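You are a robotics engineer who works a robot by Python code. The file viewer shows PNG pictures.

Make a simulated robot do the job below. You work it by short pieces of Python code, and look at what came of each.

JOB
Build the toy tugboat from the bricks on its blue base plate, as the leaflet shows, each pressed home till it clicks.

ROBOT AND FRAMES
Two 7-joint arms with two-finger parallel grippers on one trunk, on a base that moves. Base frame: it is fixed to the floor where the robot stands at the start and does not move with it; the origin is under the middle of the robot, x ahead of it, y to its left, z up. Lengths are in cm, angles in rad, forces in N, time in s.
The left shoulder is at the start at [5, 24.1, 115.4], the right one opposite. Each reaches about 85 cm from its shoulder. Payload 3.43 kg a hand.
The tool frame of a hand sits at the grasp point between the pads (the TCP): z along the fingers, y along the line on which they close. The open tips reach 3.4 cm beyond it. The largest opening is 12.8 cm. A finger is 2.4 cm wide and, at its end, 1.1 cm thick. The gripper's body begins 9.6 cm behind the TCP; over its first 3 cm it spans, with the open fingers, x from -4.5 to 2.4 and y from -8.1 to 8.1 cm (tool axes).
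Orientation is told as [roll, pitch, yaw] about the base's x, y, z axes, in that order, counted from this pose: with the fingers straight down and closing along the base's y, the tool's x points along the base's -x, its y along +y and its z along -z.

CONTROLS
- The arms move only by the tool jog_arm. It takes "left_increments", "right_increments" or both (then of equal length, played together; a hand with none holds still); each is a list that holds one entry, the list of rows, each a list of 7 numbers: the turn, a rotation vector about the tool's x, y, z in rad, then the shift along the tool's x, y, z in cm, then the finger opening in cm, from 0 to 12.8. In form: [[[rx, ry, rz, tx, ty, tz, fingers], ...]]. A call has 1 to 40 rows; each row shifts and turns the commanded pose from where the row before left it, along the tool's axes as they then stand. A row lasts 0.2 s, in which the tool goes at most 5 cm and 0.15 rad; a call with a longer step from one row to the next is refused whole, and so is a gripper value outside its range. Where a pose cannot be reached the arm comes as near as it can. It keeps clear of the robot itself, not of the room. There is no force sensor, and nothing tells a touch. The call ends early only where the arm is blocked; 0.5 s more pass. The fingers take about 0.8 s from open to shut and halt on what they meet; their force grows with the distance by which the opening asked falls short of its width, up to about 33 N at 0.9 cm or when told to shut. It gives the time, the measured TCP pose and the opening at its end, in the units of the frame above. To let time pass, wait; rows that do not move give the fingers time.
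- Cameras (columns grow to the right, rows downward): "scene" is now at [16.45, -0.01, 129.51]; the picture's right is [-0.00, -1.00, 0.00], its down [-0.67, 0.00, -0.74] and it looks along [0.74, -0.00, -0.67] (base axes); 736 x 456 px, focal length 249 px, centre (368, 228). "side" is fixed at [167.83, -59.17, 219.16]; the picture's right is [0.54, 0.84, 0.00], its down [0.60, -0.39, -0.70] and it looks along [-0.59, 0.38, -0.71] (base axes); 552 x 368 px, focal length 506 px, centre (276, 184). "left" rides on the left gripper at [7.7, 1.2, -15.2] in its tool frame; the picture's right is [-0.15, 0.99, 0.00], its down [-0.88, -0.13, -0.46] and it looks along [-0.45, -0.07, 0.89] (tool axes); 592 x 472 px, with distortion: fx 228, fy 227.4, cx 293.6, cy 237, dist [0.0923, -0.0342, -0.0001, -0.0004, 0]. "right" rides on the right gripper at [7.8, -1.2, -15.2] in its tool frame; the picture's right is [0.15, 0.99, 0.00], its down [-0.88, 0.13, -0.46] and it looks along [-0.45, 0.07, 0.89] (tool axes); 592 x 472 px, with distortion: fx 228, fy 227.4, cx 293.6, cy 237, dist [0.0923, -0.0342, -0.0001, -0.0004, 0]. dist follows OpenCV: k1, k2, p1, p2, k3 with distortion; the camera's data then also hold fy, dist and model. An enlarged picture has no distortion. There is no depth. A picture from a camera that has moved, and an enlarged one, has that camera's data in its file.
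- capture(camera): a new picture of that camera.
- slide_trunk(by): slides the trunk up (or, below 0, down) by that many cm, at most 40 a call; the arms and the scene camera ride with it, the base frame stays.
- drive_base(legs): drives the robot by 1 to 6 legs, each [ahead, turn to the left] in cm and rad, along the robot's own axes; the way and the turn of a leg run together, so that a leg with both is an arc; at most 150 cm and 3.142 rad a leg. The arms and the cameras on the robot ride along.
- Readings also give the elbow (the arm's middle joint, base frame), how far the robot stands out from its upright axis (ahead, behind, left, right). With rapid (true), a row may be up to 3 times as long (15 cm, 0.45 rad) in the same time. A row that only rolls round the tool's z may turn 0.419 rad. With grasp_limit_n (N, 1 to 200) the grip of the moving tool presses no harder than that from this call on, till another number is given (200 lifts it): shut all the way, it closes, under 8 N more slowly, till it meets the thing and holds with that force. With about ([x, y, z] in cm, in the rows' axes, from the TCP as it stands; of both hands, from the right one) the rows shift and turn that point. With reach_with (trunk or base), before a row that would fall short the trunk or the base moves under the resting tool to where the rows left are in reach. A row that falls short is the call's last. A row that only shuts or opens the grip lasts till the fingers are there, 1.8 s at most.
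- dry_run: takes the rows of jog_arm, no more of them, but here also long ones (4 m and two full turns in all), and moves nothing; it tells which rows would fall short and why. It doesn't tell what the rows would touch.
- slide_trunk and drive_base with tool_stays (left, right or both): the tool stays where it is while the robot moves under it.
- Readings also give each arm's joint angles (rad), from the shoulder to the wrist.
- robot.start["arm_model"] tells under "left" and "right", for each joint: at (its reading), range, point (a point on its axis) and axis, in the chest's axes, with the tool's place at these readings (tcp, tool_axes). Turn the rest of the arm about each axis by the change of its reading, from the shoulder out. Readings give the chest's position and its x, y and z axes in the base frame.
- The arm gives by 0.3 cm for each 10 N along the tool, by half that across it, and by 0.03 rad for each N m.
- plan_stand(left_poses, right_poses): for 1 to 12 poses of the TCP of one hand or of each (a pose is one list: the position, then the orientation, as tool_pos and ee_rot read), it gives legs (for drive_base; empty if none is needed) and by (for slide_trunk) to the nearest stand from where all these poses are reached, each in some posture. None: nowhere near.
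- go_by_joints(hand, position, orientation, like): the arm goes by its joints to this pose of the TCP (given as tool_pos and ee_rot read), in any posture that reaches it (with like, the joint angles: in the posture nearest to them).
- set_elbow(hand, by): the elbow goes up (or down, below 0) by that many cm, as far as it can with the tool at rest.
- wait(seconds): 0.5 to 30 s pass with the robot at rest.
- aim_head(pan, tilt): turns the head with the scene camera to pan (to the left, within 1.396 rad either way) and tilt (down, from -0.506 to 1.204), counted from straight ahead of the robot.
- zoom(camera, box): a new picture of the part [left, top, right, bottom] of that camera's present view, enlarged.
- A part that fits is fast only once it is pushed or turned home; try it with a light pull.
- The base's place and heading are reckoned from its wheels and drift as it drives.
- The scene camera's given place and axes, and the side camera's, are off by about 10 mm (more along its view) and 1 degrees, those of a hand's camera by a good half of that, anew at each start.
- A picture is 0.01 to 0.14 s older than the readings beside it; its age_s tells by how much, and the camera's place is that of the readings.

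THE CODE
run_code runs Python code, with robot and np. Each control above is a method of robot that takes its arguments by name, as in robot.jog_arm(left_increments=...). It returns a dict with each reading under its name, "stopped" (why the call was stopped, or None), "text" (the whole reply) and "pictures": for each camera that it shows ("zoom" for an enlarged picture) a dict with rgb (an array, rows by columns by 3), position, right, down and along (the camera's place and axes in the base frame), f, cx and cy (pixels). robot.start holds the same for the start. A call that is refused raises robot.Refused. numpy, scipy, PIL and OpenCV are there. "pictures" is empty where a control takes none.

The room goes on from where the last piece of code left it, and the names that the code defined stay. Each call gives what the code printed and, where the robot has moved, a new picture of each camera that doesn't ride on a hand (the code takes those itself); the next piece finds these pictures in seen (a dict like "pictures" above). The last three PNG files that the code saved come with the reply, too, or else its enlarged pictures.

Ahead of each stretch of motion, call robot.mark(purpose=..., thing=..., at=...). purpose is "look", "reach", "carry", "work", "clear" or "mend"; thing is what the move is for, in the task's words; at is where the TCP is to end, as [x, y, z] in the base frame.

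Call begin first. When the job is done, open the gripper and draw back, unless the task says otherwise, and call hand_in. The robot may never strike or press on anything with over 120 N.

Request:
begin()

```text
The code runs in /workdir/runs/start0.
time_s: 0.0
left_tool_pos: [35.72, 25.73, 117.89]
left_ee_rot: [0.0, -0.001, 0.001]
left_grip_width: 12.79
left_joint angles: [-0.279, 2.365, 0.784, 1.834, 2.4, -1.663, 0.738]
left_elbow: [12.89, 44.95, 137.1]
right_tool_pos: [30.3, -3.18, 121.88]
right_ee_rot: [-0.001, 0.001, -0.001]
right_grip_width: 12.81
right_joint angles: [2.107, 0.244, -1.155, 1.639, -0.951, 2.011, -1.491]
right_elbow: [30.76, -29.9, 131.72]
trunk travel left (down, up): [-32.5, 7.6]
robot x, y, heading: [0.26, 0.23, 0.004]
stands out: [40.5, 28.0, 52.3, 36.2]
chest position: [-0.12, 0.02, 115.41]
chest axes: [[1.0, 0.0, 0.0], [0.0, 1.0, 0.0], [0.0, 0.0, 1.0]]
head pan, tilt: [-0.002, 0.74]
at 0 s; pictures: scene, side
```

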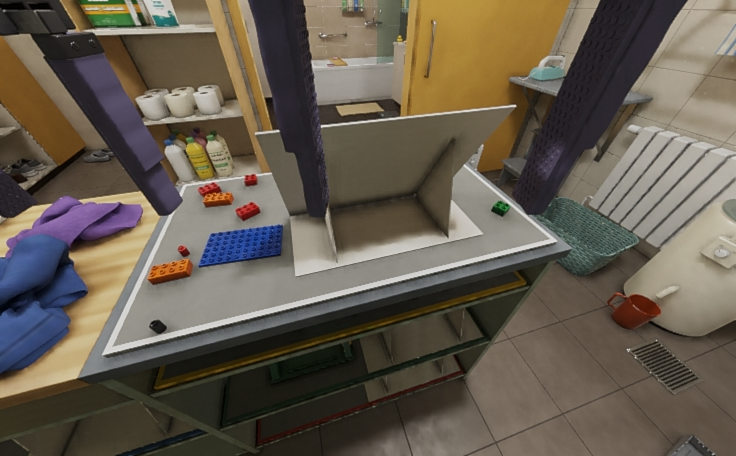

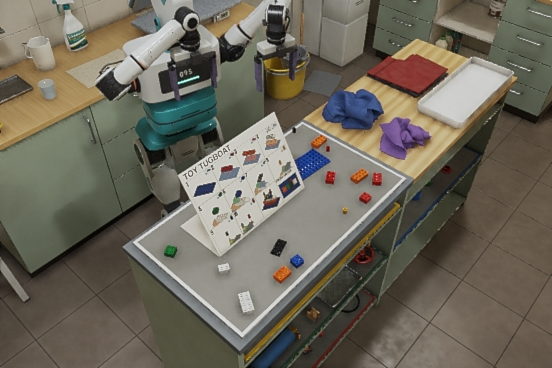

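```python
from PIL import Image
r=robot.zoom(camera="side", box=[170,105,310,260])
p=r['pictures']['zoom']; print({k:(v if k!='rgb' else v.shape) for k,v in p.items()})
Image.fromarray(p['rgb']).save('a.png')
r=robot.zoom(camera="side", box=[130,110,420,350])
Image.fromarray(r['pictures']['zoom']['rgb']).save('b.png')
r=robot.zoom(camera="scene", box=[130,160,310,350])
Image.fromarray(r['pictures']['zoom']['rgb']).save('c.png')
print(robot.start.keys())
print(robot.start['arm_model'])
```

```text
{'position': array([167.83, -59.17, 219.16]), 'right': array([0.5403, 0.8415, 0.    ]), 'down': array([ 0.6015, -0.3862, -0.6993]), 'along': array([-0.5885,  0.3778, -0.7148]), 'f': 1200.2, 'cx': 361.5, 'cy': 187.6, 'age_s': 0.078, 'rgb': (368, 552, 3)}
dict_keys(['stopped', 'text', 'time_s', 'left_tool_pos', 'left_ee_rot', 'left_grip_width', 'left_joint angles', 'left_elbow', 'right_tool_pos', 'right_ee_rot', 'right_grip_width', 'right_joint angles', 'right_elbow', 'trunk travel left (down, up)', 'robot x, y, heading', 'stands out', 'chest position', 'chest axes', 'head pan, tilt', 'pictures', 'arm_model'])
{'left': {'at': [-0.27855, 2.3644, 0.78365, 1.83417, 2.4007, -1.66312, 0.73758], 'range': [[-1.15192, 2.96706], [-0.40143, 2.56563], [-2.56563, 2.56563], [0.03491, 2.51327], [-2.86234, 2.86234], [-2.00713, 2.00713], [-3.00197, 3.00197]], 'point': [[5.0, 17.68, 0.0], [5.0, 24.12, 0.0], [6.82, 30.64, 6.37], [12.71, 44.85, 21.81], [20.6, 39.52, 24.17], [35.65, 25.89, 26.07], [35.66, 25.89, 20.57]], 'axis': [[0.0, -1.0, 0.0], [0.9614, 0.0, -0.275], [-0.196, -0.7013, -0.6854], [0.542, 0.505, -0.6717], [-0.7379, 0.6684, -0.0929], [-0.6713, -0.7412, -0.0005], [-0.0009, 0.0002, 1.0]], 'slides': [False, False, False, False, False, False, False], 'tcp': [35.68, 25.88, 2.47], 'tool_axes':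 [[-1.0, -0.0017, -0.0009], [-0.0017, 1.0, -0.0002], [0.0009, -0.0002, -1.0]]}, 'right': {'at': [2.10609, 0.24435, -1.15506, 1.63939, -0.9519, 2.00992, -1.49051], 'range': [[-1.15192, 2.96706], [-0.40143, 2.56563], [-2.56563, 2.56563], [0.03491, 2.51327], [-2.86234, 2.86234], [-2.00713, 2.00713], [-3.00197, 3.00197]], 'point': [[5.0, -17.67, 0.0], [5.0, -24.11, 0.0], [12.76, -26.37, 4.6], [30.84, -29.84, 16.26], [31.81, -21.54, 21.4], [30.32, -3.14, 30.07], [30.32, -3.14, 24.57]], 'axis': [[0.0, -1.0, 0.0], [0.51, 0.0, -0.8602], [0.8346, -0.2419, 0.4949], [-0.5506, -0.3919, 0.737], [-0.0728, 0.9021, 0.4253], [-0.9968, -0.0803, -0.0002], [0.0002, 0.0002, -1.0]], 'slides': [False, False, False, False, False, False, False], 'tcp': [30.33, -3.13, 6.47], 'tool_axes': [[-1.0, -0.0001, -0.0002], [-0.0001, 1.0, 0.0002], [0.0002, 0.0002, -1.0]]}}
at 0 s; pictures: a.png, b.png, c.png
```

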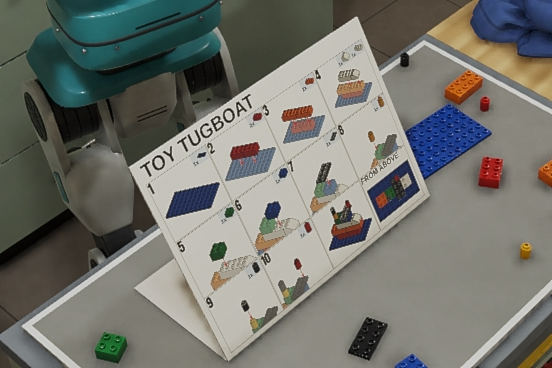

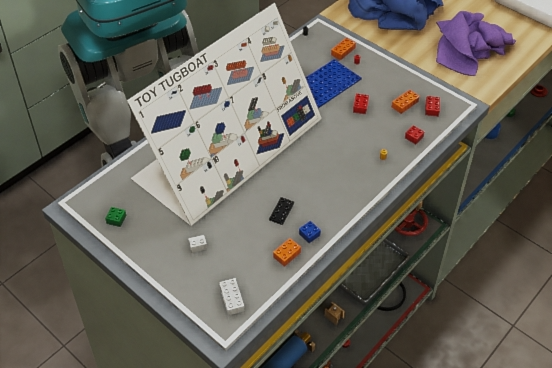

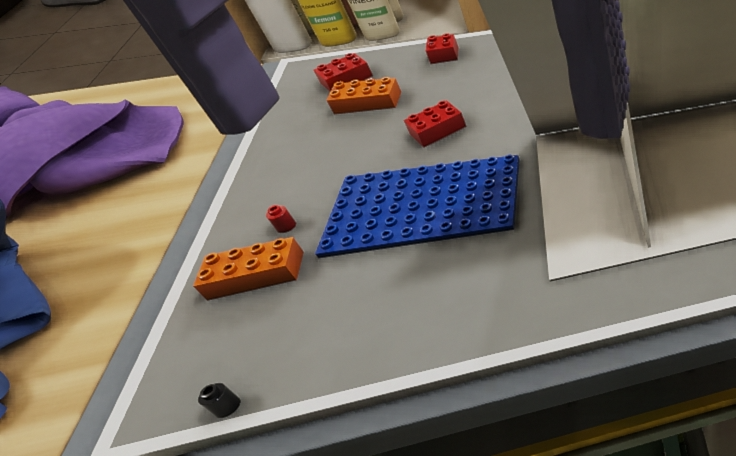

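```python
import cv2
def zoomat(cam,cx,cy,z=6):
    W,H={'side':(552,368),'scene':(736,456),'left':(592,472),'right':(592,472)}[cam]
    w=W/z;h=H/z
    r=robot.zoom(camera=cam, box=[cx-w/2,cy-h/2,cx+w/2,cy+h/2])
    return r['pictures']['zoom']
# mosaic at 6x of side
def mosaic(cam,x0,y0,x1,y1,z=6):
    W,H={'side':(552,368),'scene':(736,456),'left':(592,472),'right':(592,472)}[cam]
    w=W/z;h=H/z
    base=None
    tiles=[]
    xs=np.arange(x0+w/2, x1+w/2-1, w*0.9); ys=np.arange(y0+h/2,y1+h/2-1,h*0.9)
    for cy in ys:
        for cx in xs:
            tiles.append(zoomat(cam,min(cx,W-w/2),min(cy,H-h/2),z))
    return tiles
T=mosaic('side',170,105,310,260)
for t in T: print(t['f'],t['cx'],t['cy'],t['rgb'].shape,t['along'])
```

```text
3033.2 636.0 474.1 (368, 552, 3) [-0.5885  0.3778 -0.7148]
3033.2 139.2 474.1 (368, 552, 3) [-0.5885  0.3778 -0.7148]
3033.2 636.0 142.9 (368, 552, 3) [-0.5885  0.3778 -0.7148]
3033.2 139.2 142.9 (368, 552, 3) [-0.5885  0.3778 -0.7148]
3033.2 636.0 -188.3 (368, 552, 3) [-0.5885  0.3778 -0.7148]
3033.2 139.2 -188.3 (368, 552, 3) [-0.5885  0.3778 -0.7148]
at 0 s; pictures: 008_zoom.png, 009_zoom.png, 010_zoom.png
```

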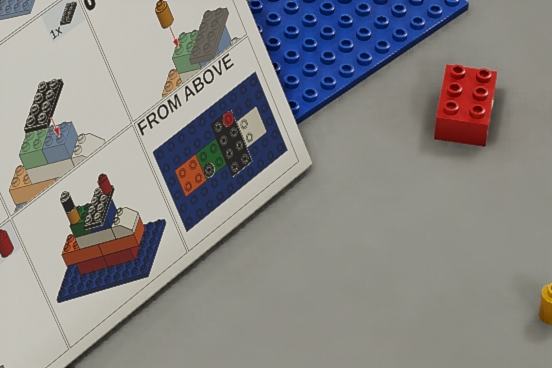

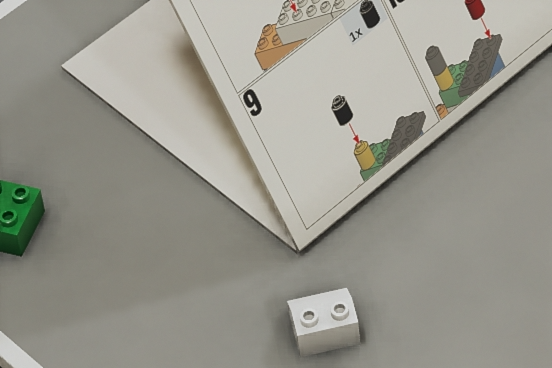

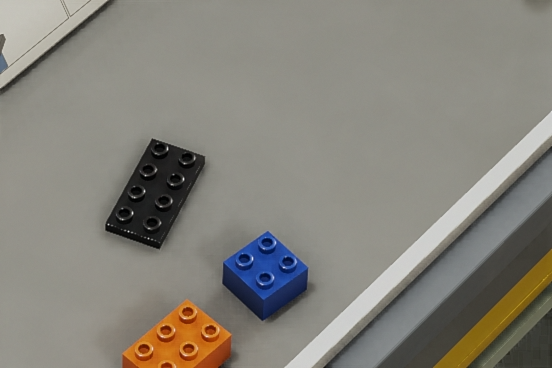

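```python
def stitch(tiles,x0,y0,x1,y1,f0,c0,z=6):
    Wd=int((x1-x0)*z);Hd=int((y1-y0)*z)
    out=np.zeros((Hd,Wd,3),np.uint8)
    for t in tiles:
        s=f0*z/t['f']
        # out pixel u -> (x0+u/z - c0x)/f0*t.f + t.cx
        M=np.array([[t['f']/f0/z,0,(x0-c0[0])*t['f']/f0+t['cx']],[0,t['f']/f0/z,(y0-c0[1])*t['f']/f0+t['cy']]])
        im=cv2.warpAffine(t['rgb'],M,(Wd,Hd),flags=cv2.INTER_CUBIC|cv2.WARP_INVERSE_MAP)
        m=cv2.warpAffine(np.full(t['rgb'].shape[:2],255,np.uint8),M,(Wd,Hd),flags=cv2.INTER_NEAREST|cv2.WARP_INVERSE_MAP)
        m=cv2.erode(m,np.ones((5,5)))
        out[m>0]=im[m>0]
    return out
sp=robot.start['pictures']['side']; print({k:v for k,v in sp.items() if k!='rgb'})
S=stitch(T,170,105,310,260,sp['f'],(sp['cx'],sp['cy']))
Image.fromarray(S).save('a.png')
```

```text
{'position': array([167.83, -59.17, 219.16]), 'right': array([0.5403, 0.8415, 0.    ]), 'down': array([ 0.6015, -0.3862, -0.6993]), 'along': array([-0.5885,  0.3778, -0.7148]), 'f': 505.5, 'cx': 276.0, 'cy': 184.0, 'age_s': 0.078}
at 0 s; pictures: a.png
```

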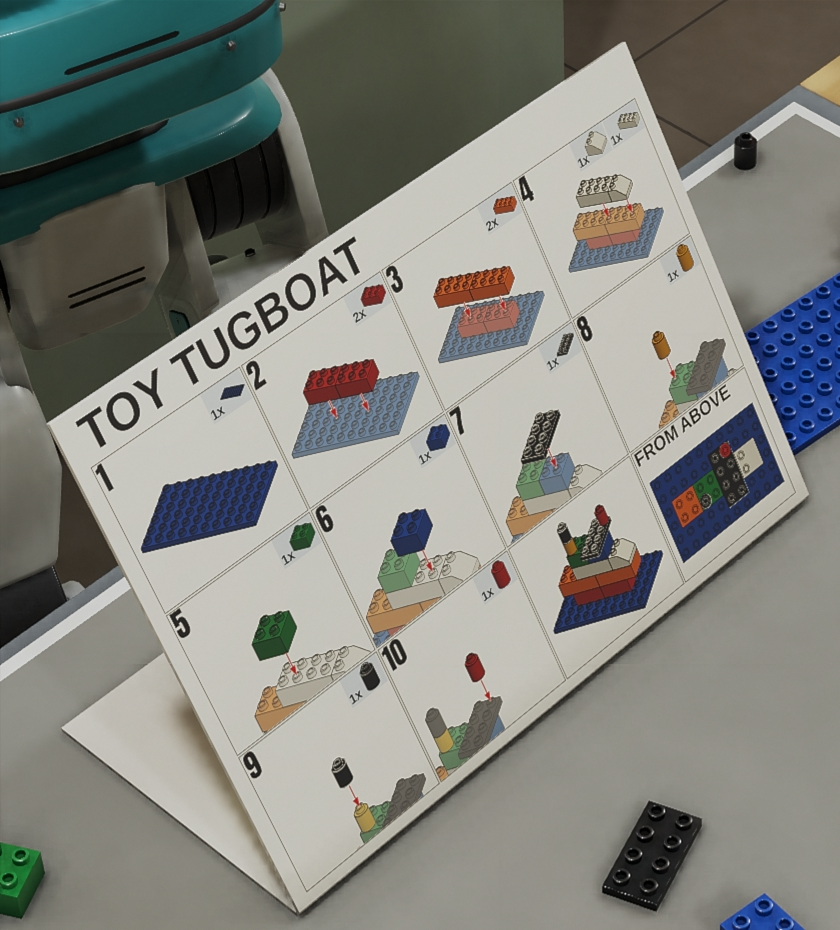

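```python
src=np.float32([[48,423],[626,42],[808,496],[299,912]])
Wd,Hd=2000,1500
Hm=cv2.getPerspectiveTransform(src,np.float32([[0,0],[Wd,0],[Wd,Hd],[0,Hd]]))
L=cv2.warpPerspective(S,Hm,(Wd,Hd),flags=cv2.INTER_CUBIC)
Image.fromarray(L[100:650,:]).save('a.png')
Image.fromarray(L[550:1080,:]).save('b.png')
Image.fromarray(L[980:,:]).save('c.png')
```

```text
at 0 s; pictures: a.png, b.png, c.png
```

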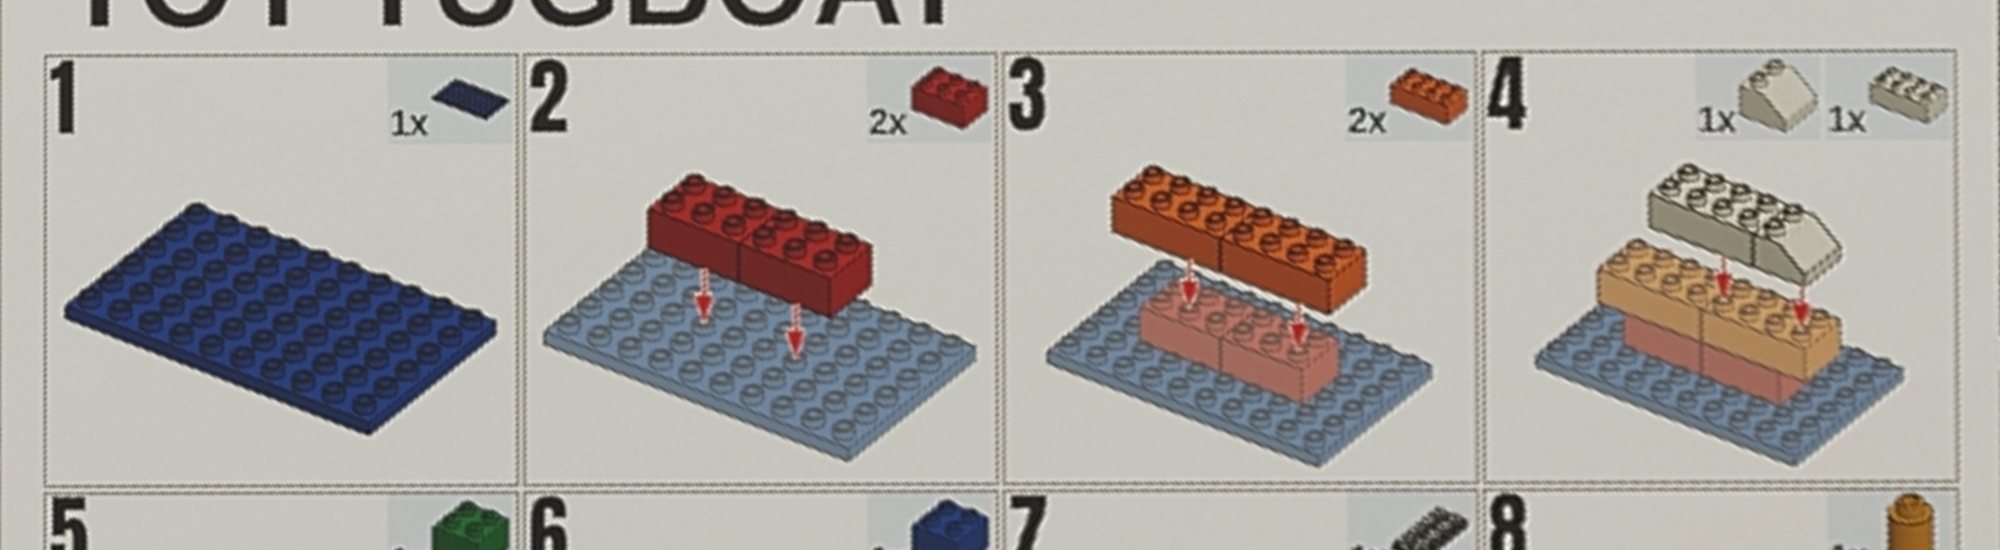

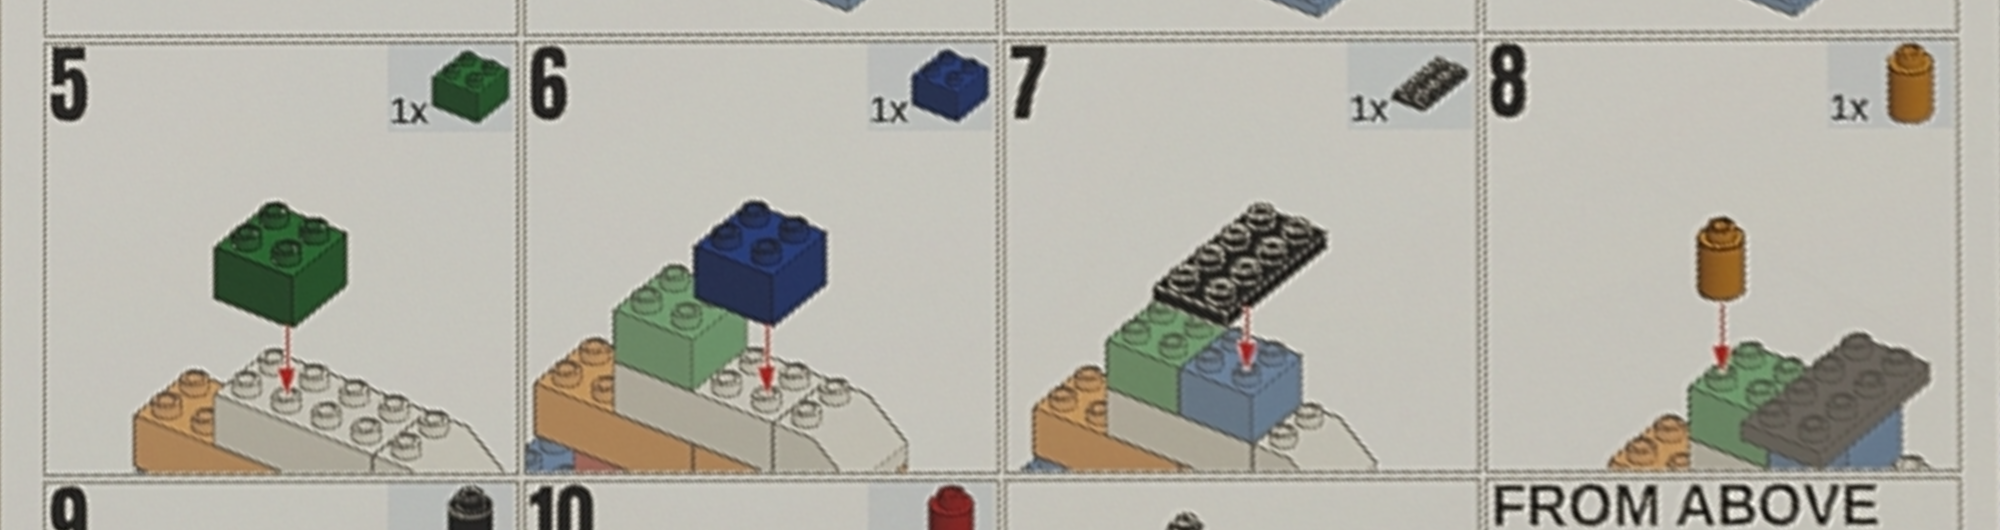

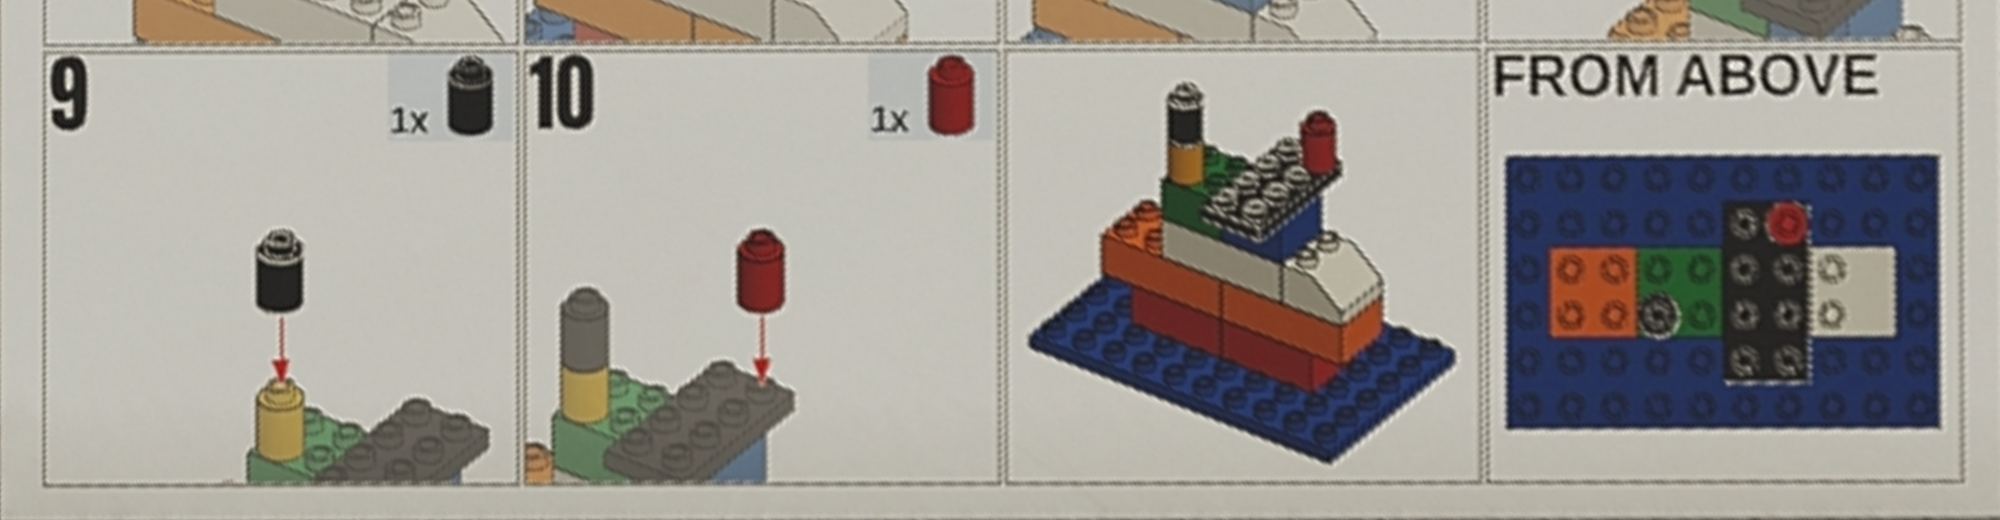

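```python
T2=mosaic('side',275,115,400,235)
S2=stitch(T2,275,115,400,235,sp['f'],(sp['cx'],sp['cy']))
Image.fromarray(S2).save('a.png')
T3=mosaic('side',150,225,320,330)
S3=stitch(T3,150,225,320,330,sp['f'],(sp['cx'],sp['cy']))
Image.fromarray(S3).save('b.png')
cp=robot.start['pictures']['scene']; print({k:v for k,v in cp.items() if k!='rgb'})
T4=mosaic('scene',130,165,310,345)
S4=stitch(T4,130,165,310,345,cp['f'],(cp['cx'],cp['cy']))
Image.fromarray(S4).save('c.png')
```

```text
{'position': array([ 1.6450e+01, -1.0000e-02,  1.2951e+02]), 'right': array([-9.e-04, -1.e+00,  0.e+00]), 'down': array([-6.741e-01,  6.000e-04, -7.386e-01]), 'along': array([ 7.386e-01, -7.000e-04, -6.741e-01]), 'f': 249.4, 'cx': 368.0, 'cy': 228.0, 'age_s': 0.049}
at 0 s; pictures: a.png, b.png, c.png
```

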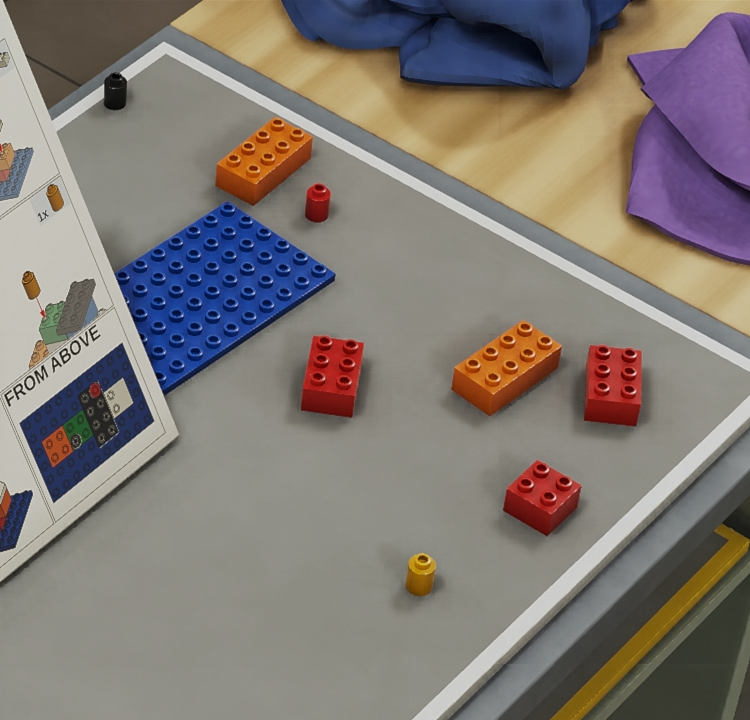

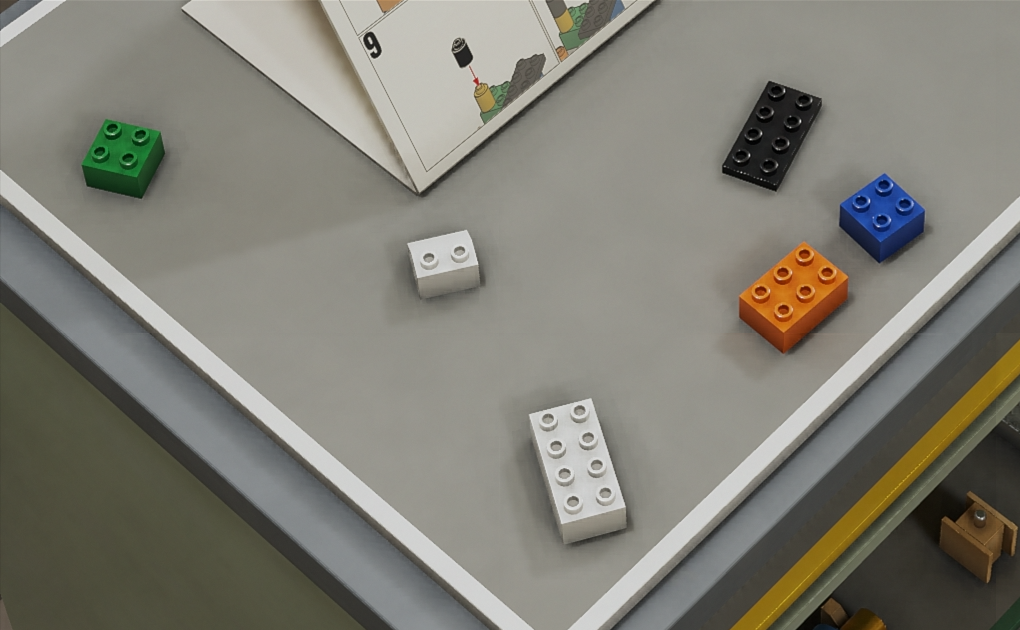

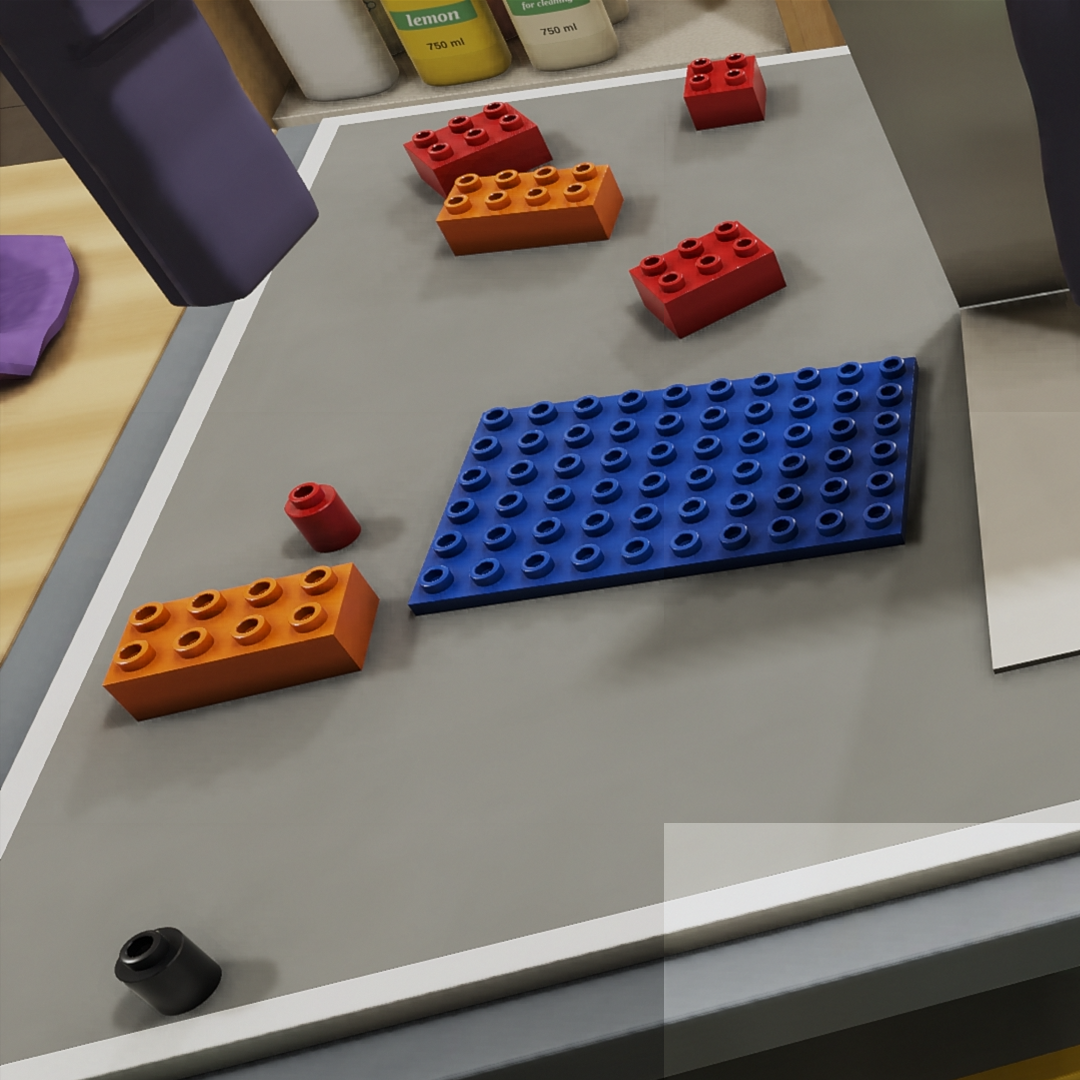

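```python
def ray(p,u,v):
    d=p['along']+p['right']*(u-p['cx'])/p['f']+p['down']*(v-p['cy'])/p['f']
    return np.array(p['position']),d/np.linalg.norm(d)
def tri(rays):
    A=np.zeros((3,3));b=np.zeros(3)
    for o,d in rays:
        M=np.eye(3)-np.outer(d,d);A+=M;b+=M@o
    x=np.linalg.solve(A,b)
    return x,[np.linalg.norm(np.cross(x-o,d)) for o,d in rays]
def onz(r,z):
    o,d=r; return o+d*(z-o[2])/d[2]
s2=lambda u,v: ray(sp,275+u/6,115+v/6)
s3=lambda u,v: ray(sp,150+u/6,225+v/6)
s4=lambda u,v: ray(cp,130+u/6,165+v/6)
pts={'plNL':((227,202),(409,604)),'plFL':((335,274),(483,411)),'redround':((319,187),(304,492)),'blk':((116,75),(140,946)),
'red22':((541,466),(699,77)),'or1':((277,122),(132,653)),'or2':((525,326),(457,201)),'corner':((165,55),None),'cornerF':((750,372),None)}
for k,(a,b) in pts.items():
    if b: print(k,tri([s2(*a),s4(*b)]))
for c in ['left','right']:
    r=robot.capture(camera=c); p=r['pictures'][c]; print({k:v for k,v in p.items() if k!='rgb'})
    Image.fromarray(p['rgb']).resize((1184,944),Image.LANCZOS).save(c+'.png')
```

```text
plNL (array([50.03444801, 34.67633382, 87.41389258]), [np.float64(1.3420174003979455), np.float64(1.342017400397926)])
plFL (array([59.5597124 , 36.34851223, 87.65981141]), [np.float64(1.396634437539229), np.float64(1.3966344375392266)])
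redround (array([53.61196703, 39.30700416, 89.30609109]), [np.float64(1.4043390477511715), np.float64(1.4043390477511823)])
blk (array([36.71477287, 34.80571395, 88.91536808]), [np.float64(1.3238996576475264), np.float64(1.3238996576475273)])
red22 (array([81.25952033, 34.9296379 , 89.81495778]), [np.float64(1.3264433558156292), np.float64(1.3264433558156274)])
or1 (array([46.60297941, 41.06639254, 89.11756069]), [np.float64(1.4459403076397954), np.float64(1.445940307639796)])
or2 (array([71.12874102, 42.08260284, 89.52390555]), [np.float64(1.4122374985475386), np.float64(1.4122374985475403)])
{'position': array([ 28.07,  26.9 , 133.1 ]), 'right': array([0.1447, 0.9895, 0.0014]), 'down': array([ 0.8798, -0.1292,  0.4574]), 'along': array([ 0.4528, -0.065 , -0.8893]), 'f': 228.0, 'cx': 293.6, 'cy': 237.0, 'fy': 227.4, 'dist': array([ 0.0923, -0.0342, -0.0001, -0.0004,  0.    ]), 'model': 'radial', 'age_s': 0.023}
{'position': array([ 22.75,  -4.35, 136.96]), 'right': array([-1.461e-01,  9.893e-01,  7.000e-04]), 'down': array([0.8797, 0.1295, 0.4574]), 'along': array([ 0.4525,  0.0674, -0.8892]), 'f': 228.0, 'cx': 293.6, 'cy': 237.0, 'fy': 227.4, 'dist': array([ 0.0923, -0.0342, -0.0001, -0.0004,  0.    ]), 'model': 'radial', 'age_s': 0.042}
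at 0 s; pictures: left.png, right.png
```

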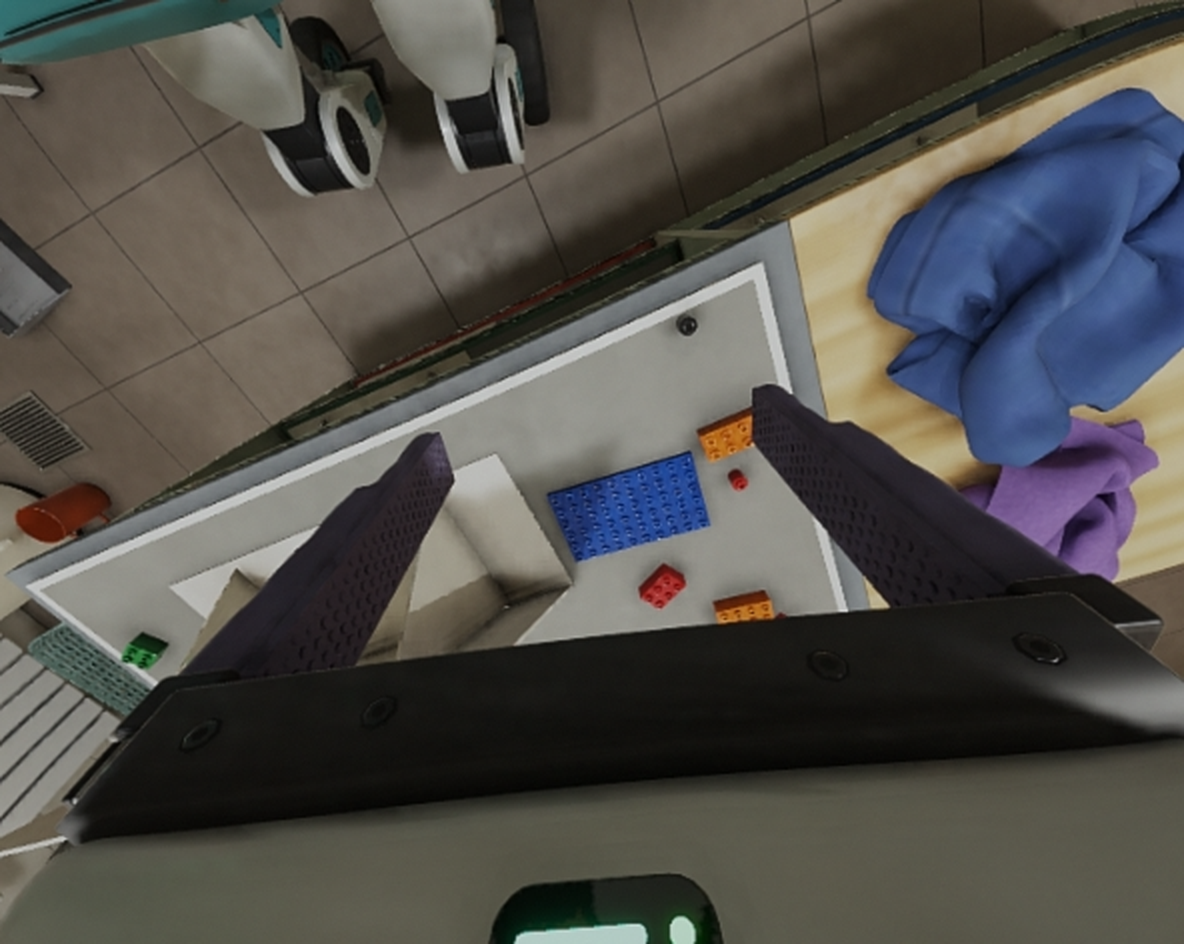

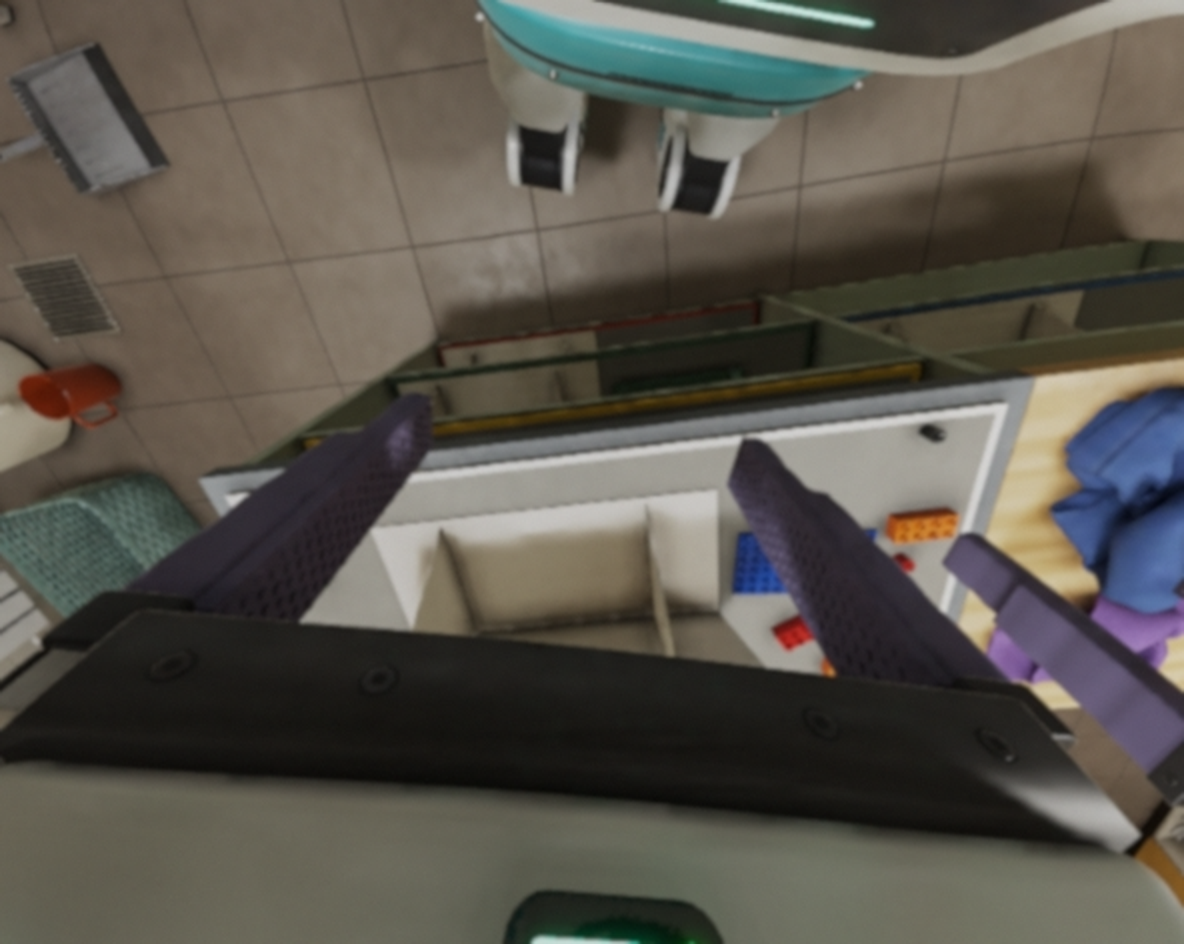

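```python
zl=zoomat('left',320,250,4)
Image.fromarray(zl['rgb']).resize((1184,944),Image.LANCZOS).save('a.png')
print({k:v for k,v in zl.items() if k!='rgb'})
from scipy.optimize import least_squares
from scipy.spatial.transform import Rotation as Rot
def proj(p,X):
    d=np.atleast_2d(X)-p['position']
    z=d@p['along']
    return np.stack([p['cx']+p['f']*(d@p['right'])/z,p['cy']+p['f']*(d@p['down'])/z],-1)
# plate in scene
obs=np.array([[409,604],[483,411],[917,358],[904,536]])/6+[130,165]
loc=np.array([[-4.8,8],[4.8,8],[4.8,-8],[-4.8,-8]])
def f(x):
    c,s=np.cos(x[3]),np.sin(x[3])
    P=np.c_[loc@np.array([[c,s],[-s,c]])+x[:2],np.full(4,x[2])]
    return (proj(cp,P)-obs).ravel()
r=least_squares(f,[55,28,87,0.2]);print(r.x,r.fun)
for z in [86.5]:
  for k,uv in dict(tabNL=(295+165/6-20,115+25/6),).items(): pass
  for k,uv in dict(matNR=(133,242),matFR=(241,337),matFL=(411,180),matNL=(302.3,122),tabNR=(122,246),tabFR=(243,362),tabFL=(422,178),tabNL=(302.5,119.5),leafBR=(219.8,257),leafBL=(304.7,187.7),leafback=(180.3,226.5)).items():
    print(k,onz(ray(sp,*uv),z).round(1))
  for k,uv in dict(matNL=(103,356),matNR=(556,241),tabNL=(79,376),tabNR=(571,249),leafNL=(295,276),leafNR=(482,236),matFL=(184,185)).items():
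    print('sc',k,onz(ray(cp,*uv),z).round(1))
  for k,rr in dict(redA=s2(335,362),redB=s2(615,371),orB=s2(508,354),orA=s2(265,147),red22=s2(542,484),yel=s2(421,560),rr=s2(318,189),blk=s2(115,77),green=s3(121,146),slope=s3(443,256),white=s3(576,457),blkpl=s3(772,130),blue=s3(882,204),or23=s3(794,283)).items():
    print(k,onz(rr,z+2.2).round(1))
```

```text
{'position': array([ 28.07,  26.9 , 133.1 ]), 'right': array([0.1447, 0.9895, 0.0014]), 'down': array([ 0.8798, -0.1292,  0.4574]), 'along': array([ 0.4528, -0.065 , -0.8893]), 'f': 923.3, 'cx': 191.7, 'cy': 186.2, 'age_s': 0.023}
[54.52876143 27.08161704 90.20433701  0.19469847] [-0.04318338  0.26346209  0.20383736 -0.01269946  0.06025954 -0.21858984
 -0.19517456 -0.07099244]
matNR [ 55.6 -43.2  86.5]
matFR [104.3 -30.2  86.5]
matFL [83.9 54.1 86.5]
matNL [34.1 39.7 86.5]
tabNR [ 55.3 -46.9  86.5]
tabFR [111.  -33.4  86.5]
tabFL [85.3 58.3 86.5]
tabNL [32.8 40.8 86.5]
leafBR [ 76.5 -22.   86.5]
leafBL [65.9 18.7 86.5]
leafback [ 58.  -27.3  86.5]
sc matNL [32.5 43.4 86.5]
sc matNR [ 58.9 -45.5  86.5]
sc tabNL [29.6 44.8 86.5]
sc tabNR [ 56.2 -47.6  86.5]
sc leafNL [48.5 15.4 86.5]
sc leafNR [ 60.6 -28.2  86.5]
sc matFL [83.7 58.  86.5]
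redA [67.6 29.1 88.7]
redB [77.4 43.  88.7]
orB [72.7 38.5 88.7]
orA [48.9 37.4 88.7]
red22 [82.3 33.2 88.7]
yel [83.2 23.5 88.7]
rr [54.2 37.9 88.7]
blk [37.6 33.2 88.7]
green [ 66.7 -34.6  88.7]
slope [ 82.3 -23.5  88.7]
white [ 96.2 -23.7  88.7]
blkpl [84.6 -4.7 88.7]
blue [91.8 -2.5 88.7]
or23 [93.5 -9.1 88.7]
at 0 s; pictures: a.png
```

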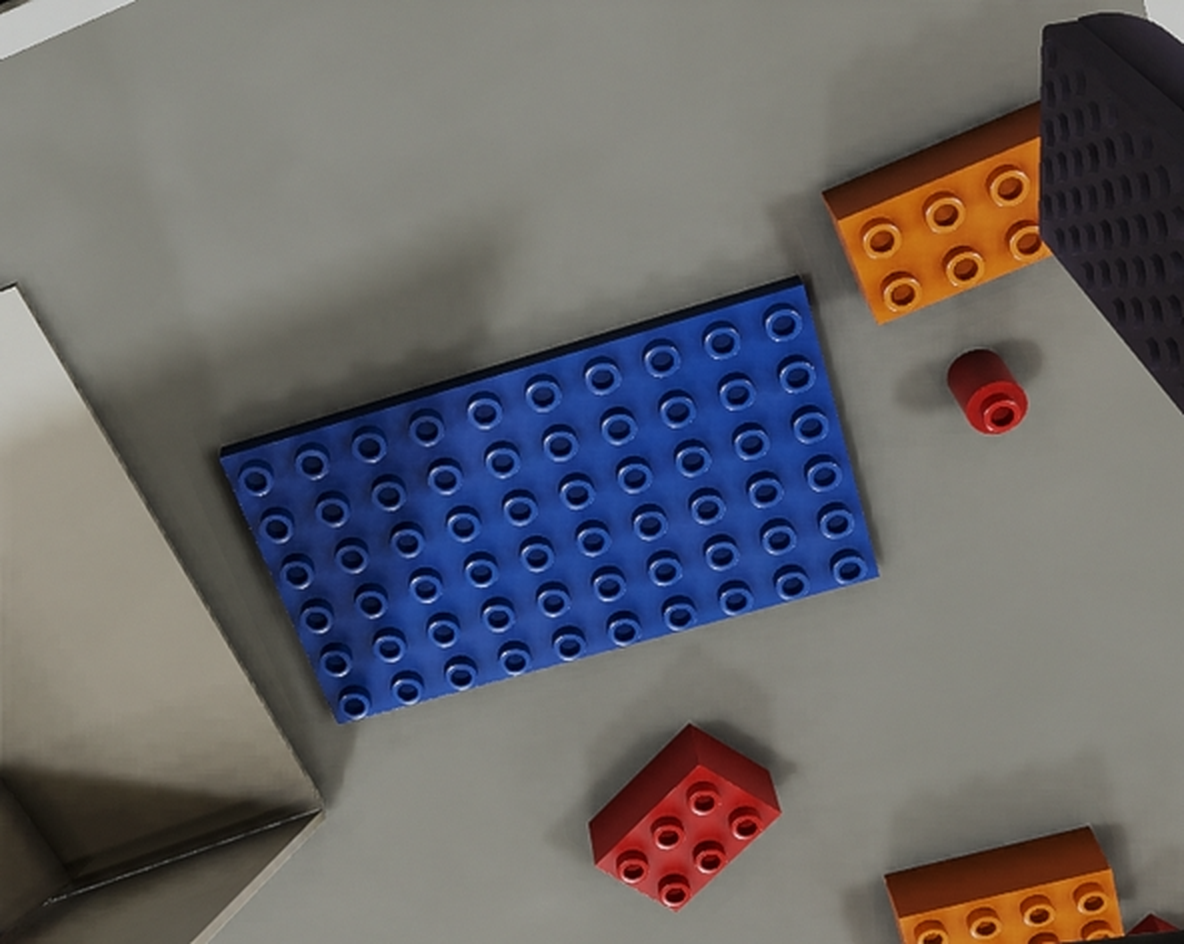

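```python
obsL=np.array([[804,282],[878,575],[339,723],[222,456]])/2-0.25
for i in range(4):
    print(tri([ray(cp,*obs[i]),ray(zl,*obsL[i])]))
def f(x):
    c,s=np.cos(x[3]),np.sin(x[3])
    P=np.c_[loc@np.array([[c,s],[-s,c]])+x[:2],np.full(4,x[2])]
    return (proj(zl,P)-obsL).ravel()
r=least_squares(f,[55,28,87,0.2]);print(r.x,r.fun)
print(tri([s2(227,202),ray(zl,*obsL[0])]),tri([s2(335,274),ray(zl,*obsL[1])]))
print(robot.start['text'])
```

```text
(array([49.32896474, 34.96528305, 89.11017247]), [np.float64(0.0909992710262211), np.float64(0.09099927102620832)])
(array([58.55497288, 36.5770004 , 89.47102714]), [np.float64(0.07751063049853801), np.float64(0.07751063049851176)])
(array([61.80359331, 20.67499186, 89.19630476]), [np.float64(0.028635232180768452), np.float64(0.028635232180768494)])
(array([52.49905159, 18.87343197, 88.88510987]), [np.float64(0.01627511275398007), np.float64(0.016275112753969048)])
[55.2678064  27.7849031  89.69226757  0.18104057] [-0.8169084  -0.44386157  0.22328615  0.91193669  0.44591091  0.47754801
  0.2298736  -0.854842  ]
(array([50.20488088, 34.56886595, 86.61749261]), [np.float64(0.8685941676993693), np.float64(0.8685941676993575)]) (array([59.83059335, 36.18790967, 87.02114896]), [np.float64(0.9444547620355336), np.float64(0.9444547620355229)])
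time_s: 0.0
left_tool_pos: [35.72, 25.73, 117.89]
left_ee_rot: [0.0, -0.001, 0.001]
left_grip_width: 12.79
left_joint angles: [-0.279, 2.365, 0.784, 1.834, 2.4, -1.663, 0.738]
left_elbow: [12.89, 44.95, 137.1]
right_tool_pos: [30.3, -3.18, 121.88]
right_ee_rot: [-0.001, 0.001, -0.001]
right_grip_width: 12.81
right_joint angles: [2.107, 0.244, -1.155, 1.639, -0.951, 2.011, -1.491]
right_elbow: [30.76, -29.9, 131.72]
trunk travel left (down, up): [-32.5, 7.6]
robot x, y, heading: [0.26, 0.23, 0.004]
stands out: [40.5, 28.0, 52.3, 36.2]
chest position: [-0.12, 0.02, 115.41]
chest axes: [[1.0, 0.0, 0.0], [0.0, 1.0, 0.0], [0.0, 0.0, 1.0]]
head pan, tilt: [-0.002, 0.74]
at 0 s; pictures: none, as the robot has not moved
```

```python
z1=zoomat('side',175,130,2.2); Image.fromarray(z1['rgb']).resize((1104,736),Image.LANCZOS).save('a.png')
z2=zoomat('left',200,75,3); Image.fromarray(z2['rgb']).resize((1184,944),Image.LANCZOS).save('b.png')
z3=zoomat('right',320,80,3); Image.fromarray(z3['rgb']).resize((1184,944),Image.LANCZOS).save('c.png')
for z in (z1,z2,z3): print(z['f'],z['cx'],z['cy'])
print(tri([ray(sp,178,175.5),ray(cp,516,105)]),tri([ray(sp,274.3,112),ray(cp,256,132)]))
```

```text
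Traceback (most recent call last):
  File "code9", line 2, in <module>
    z2=zoomat('left',200,75,3); Image.fromarray(z2['rgb']).resize((1184,944),Image.LANCZOS).save('b.png')
  File "code2", line 5, in zoomat
    r=robot.zoom(camera=cam, box=[cx-w/2,cy-h/2,cx+w/2,cy+h/2])
Refused: -3.6666666666666714 is not a number from 0 to 472
at 0 s; pictures: a.png
```

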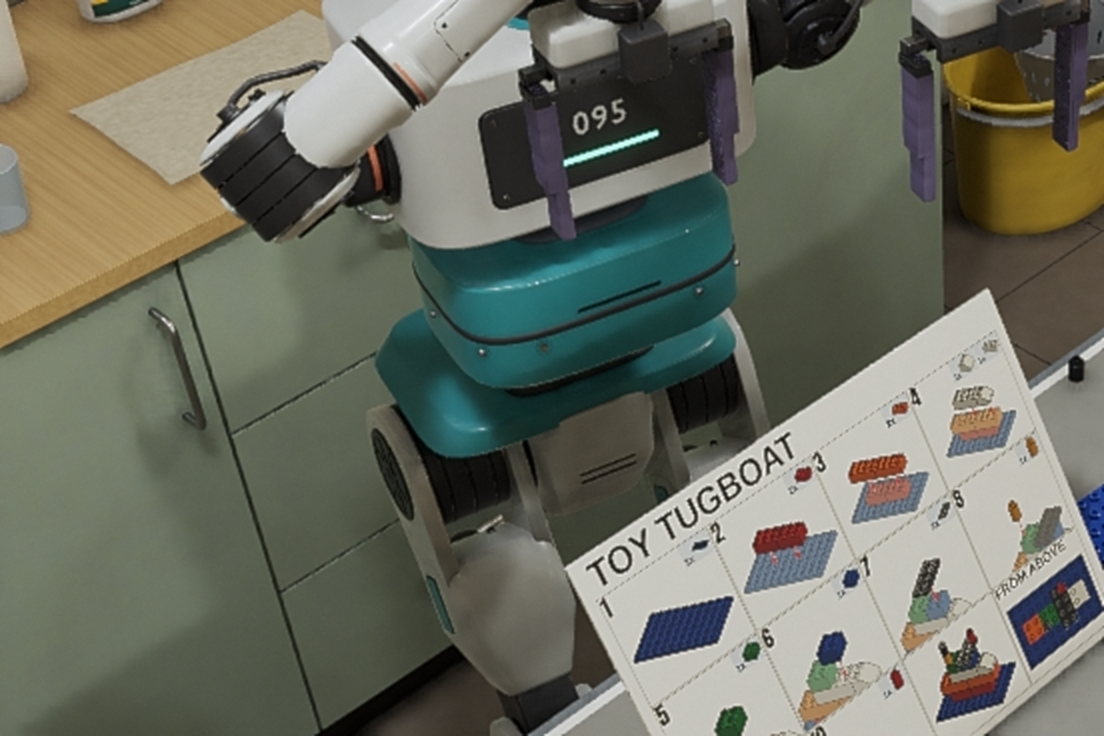

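```python
SZ={'side':(552,368),'scene':(736,456),'left':(592,472),'right':(592,472)}
def zoomat(cam,cx,cy,z=6):
    W,H=SZ[cam]
    w=W/z;h=H/z
    cx=min(max(cx,w/2),W-w/2);cy=min(max(cy,h/2),H-h/2)
    r=robot.zoom(camera=cam, box=[max(0,float(cx-w/2)),max(0,float(cy-h/2)),min(W,float(cx+w/2)),min(H,float(cy+h/2))])
    return r['pictures']['zoom']
def save(p,name,s=2):
    im=p['rgb'] if isinstance(p,dict) else p
    Image.fromarray(im).resize((int(im.shape[1]*s),int(im.shape[0]*s)),Image.LANCZOS).save(name)
z2=zoomat('left',200,75,3); save(z2,'b.png')
z3=zoomat('right',320,80,3); save(z3,'c.png')
z1=zoomat('side',150,120,1.7); save(z1,'a.png')
for z in (z1,z2,z3): print(z['f'],z['cx'],z['cy'])
print(tri([ray(sp,178,175.5),ray(cp,516,105)]),tri([ray(sp,274.3,112),ray(cp,256,132)]))
```

```text
859.4 469.2 292.8
718.3 576.1 711.6
701.6 218.4 699.0
(array([ 64.29667024, -26.59794341, 115.66269094]), [np.float64(0.018172518440236443), np.float64(0.01817251844023349)]) (array([ 52.2767156 ,  15.14125111, 114.83172707]), [np.float64(1.1513267097085775), np.float64(1.1513267097085826)])
at 0 s; pictures: b.png, c.png, a.png
```

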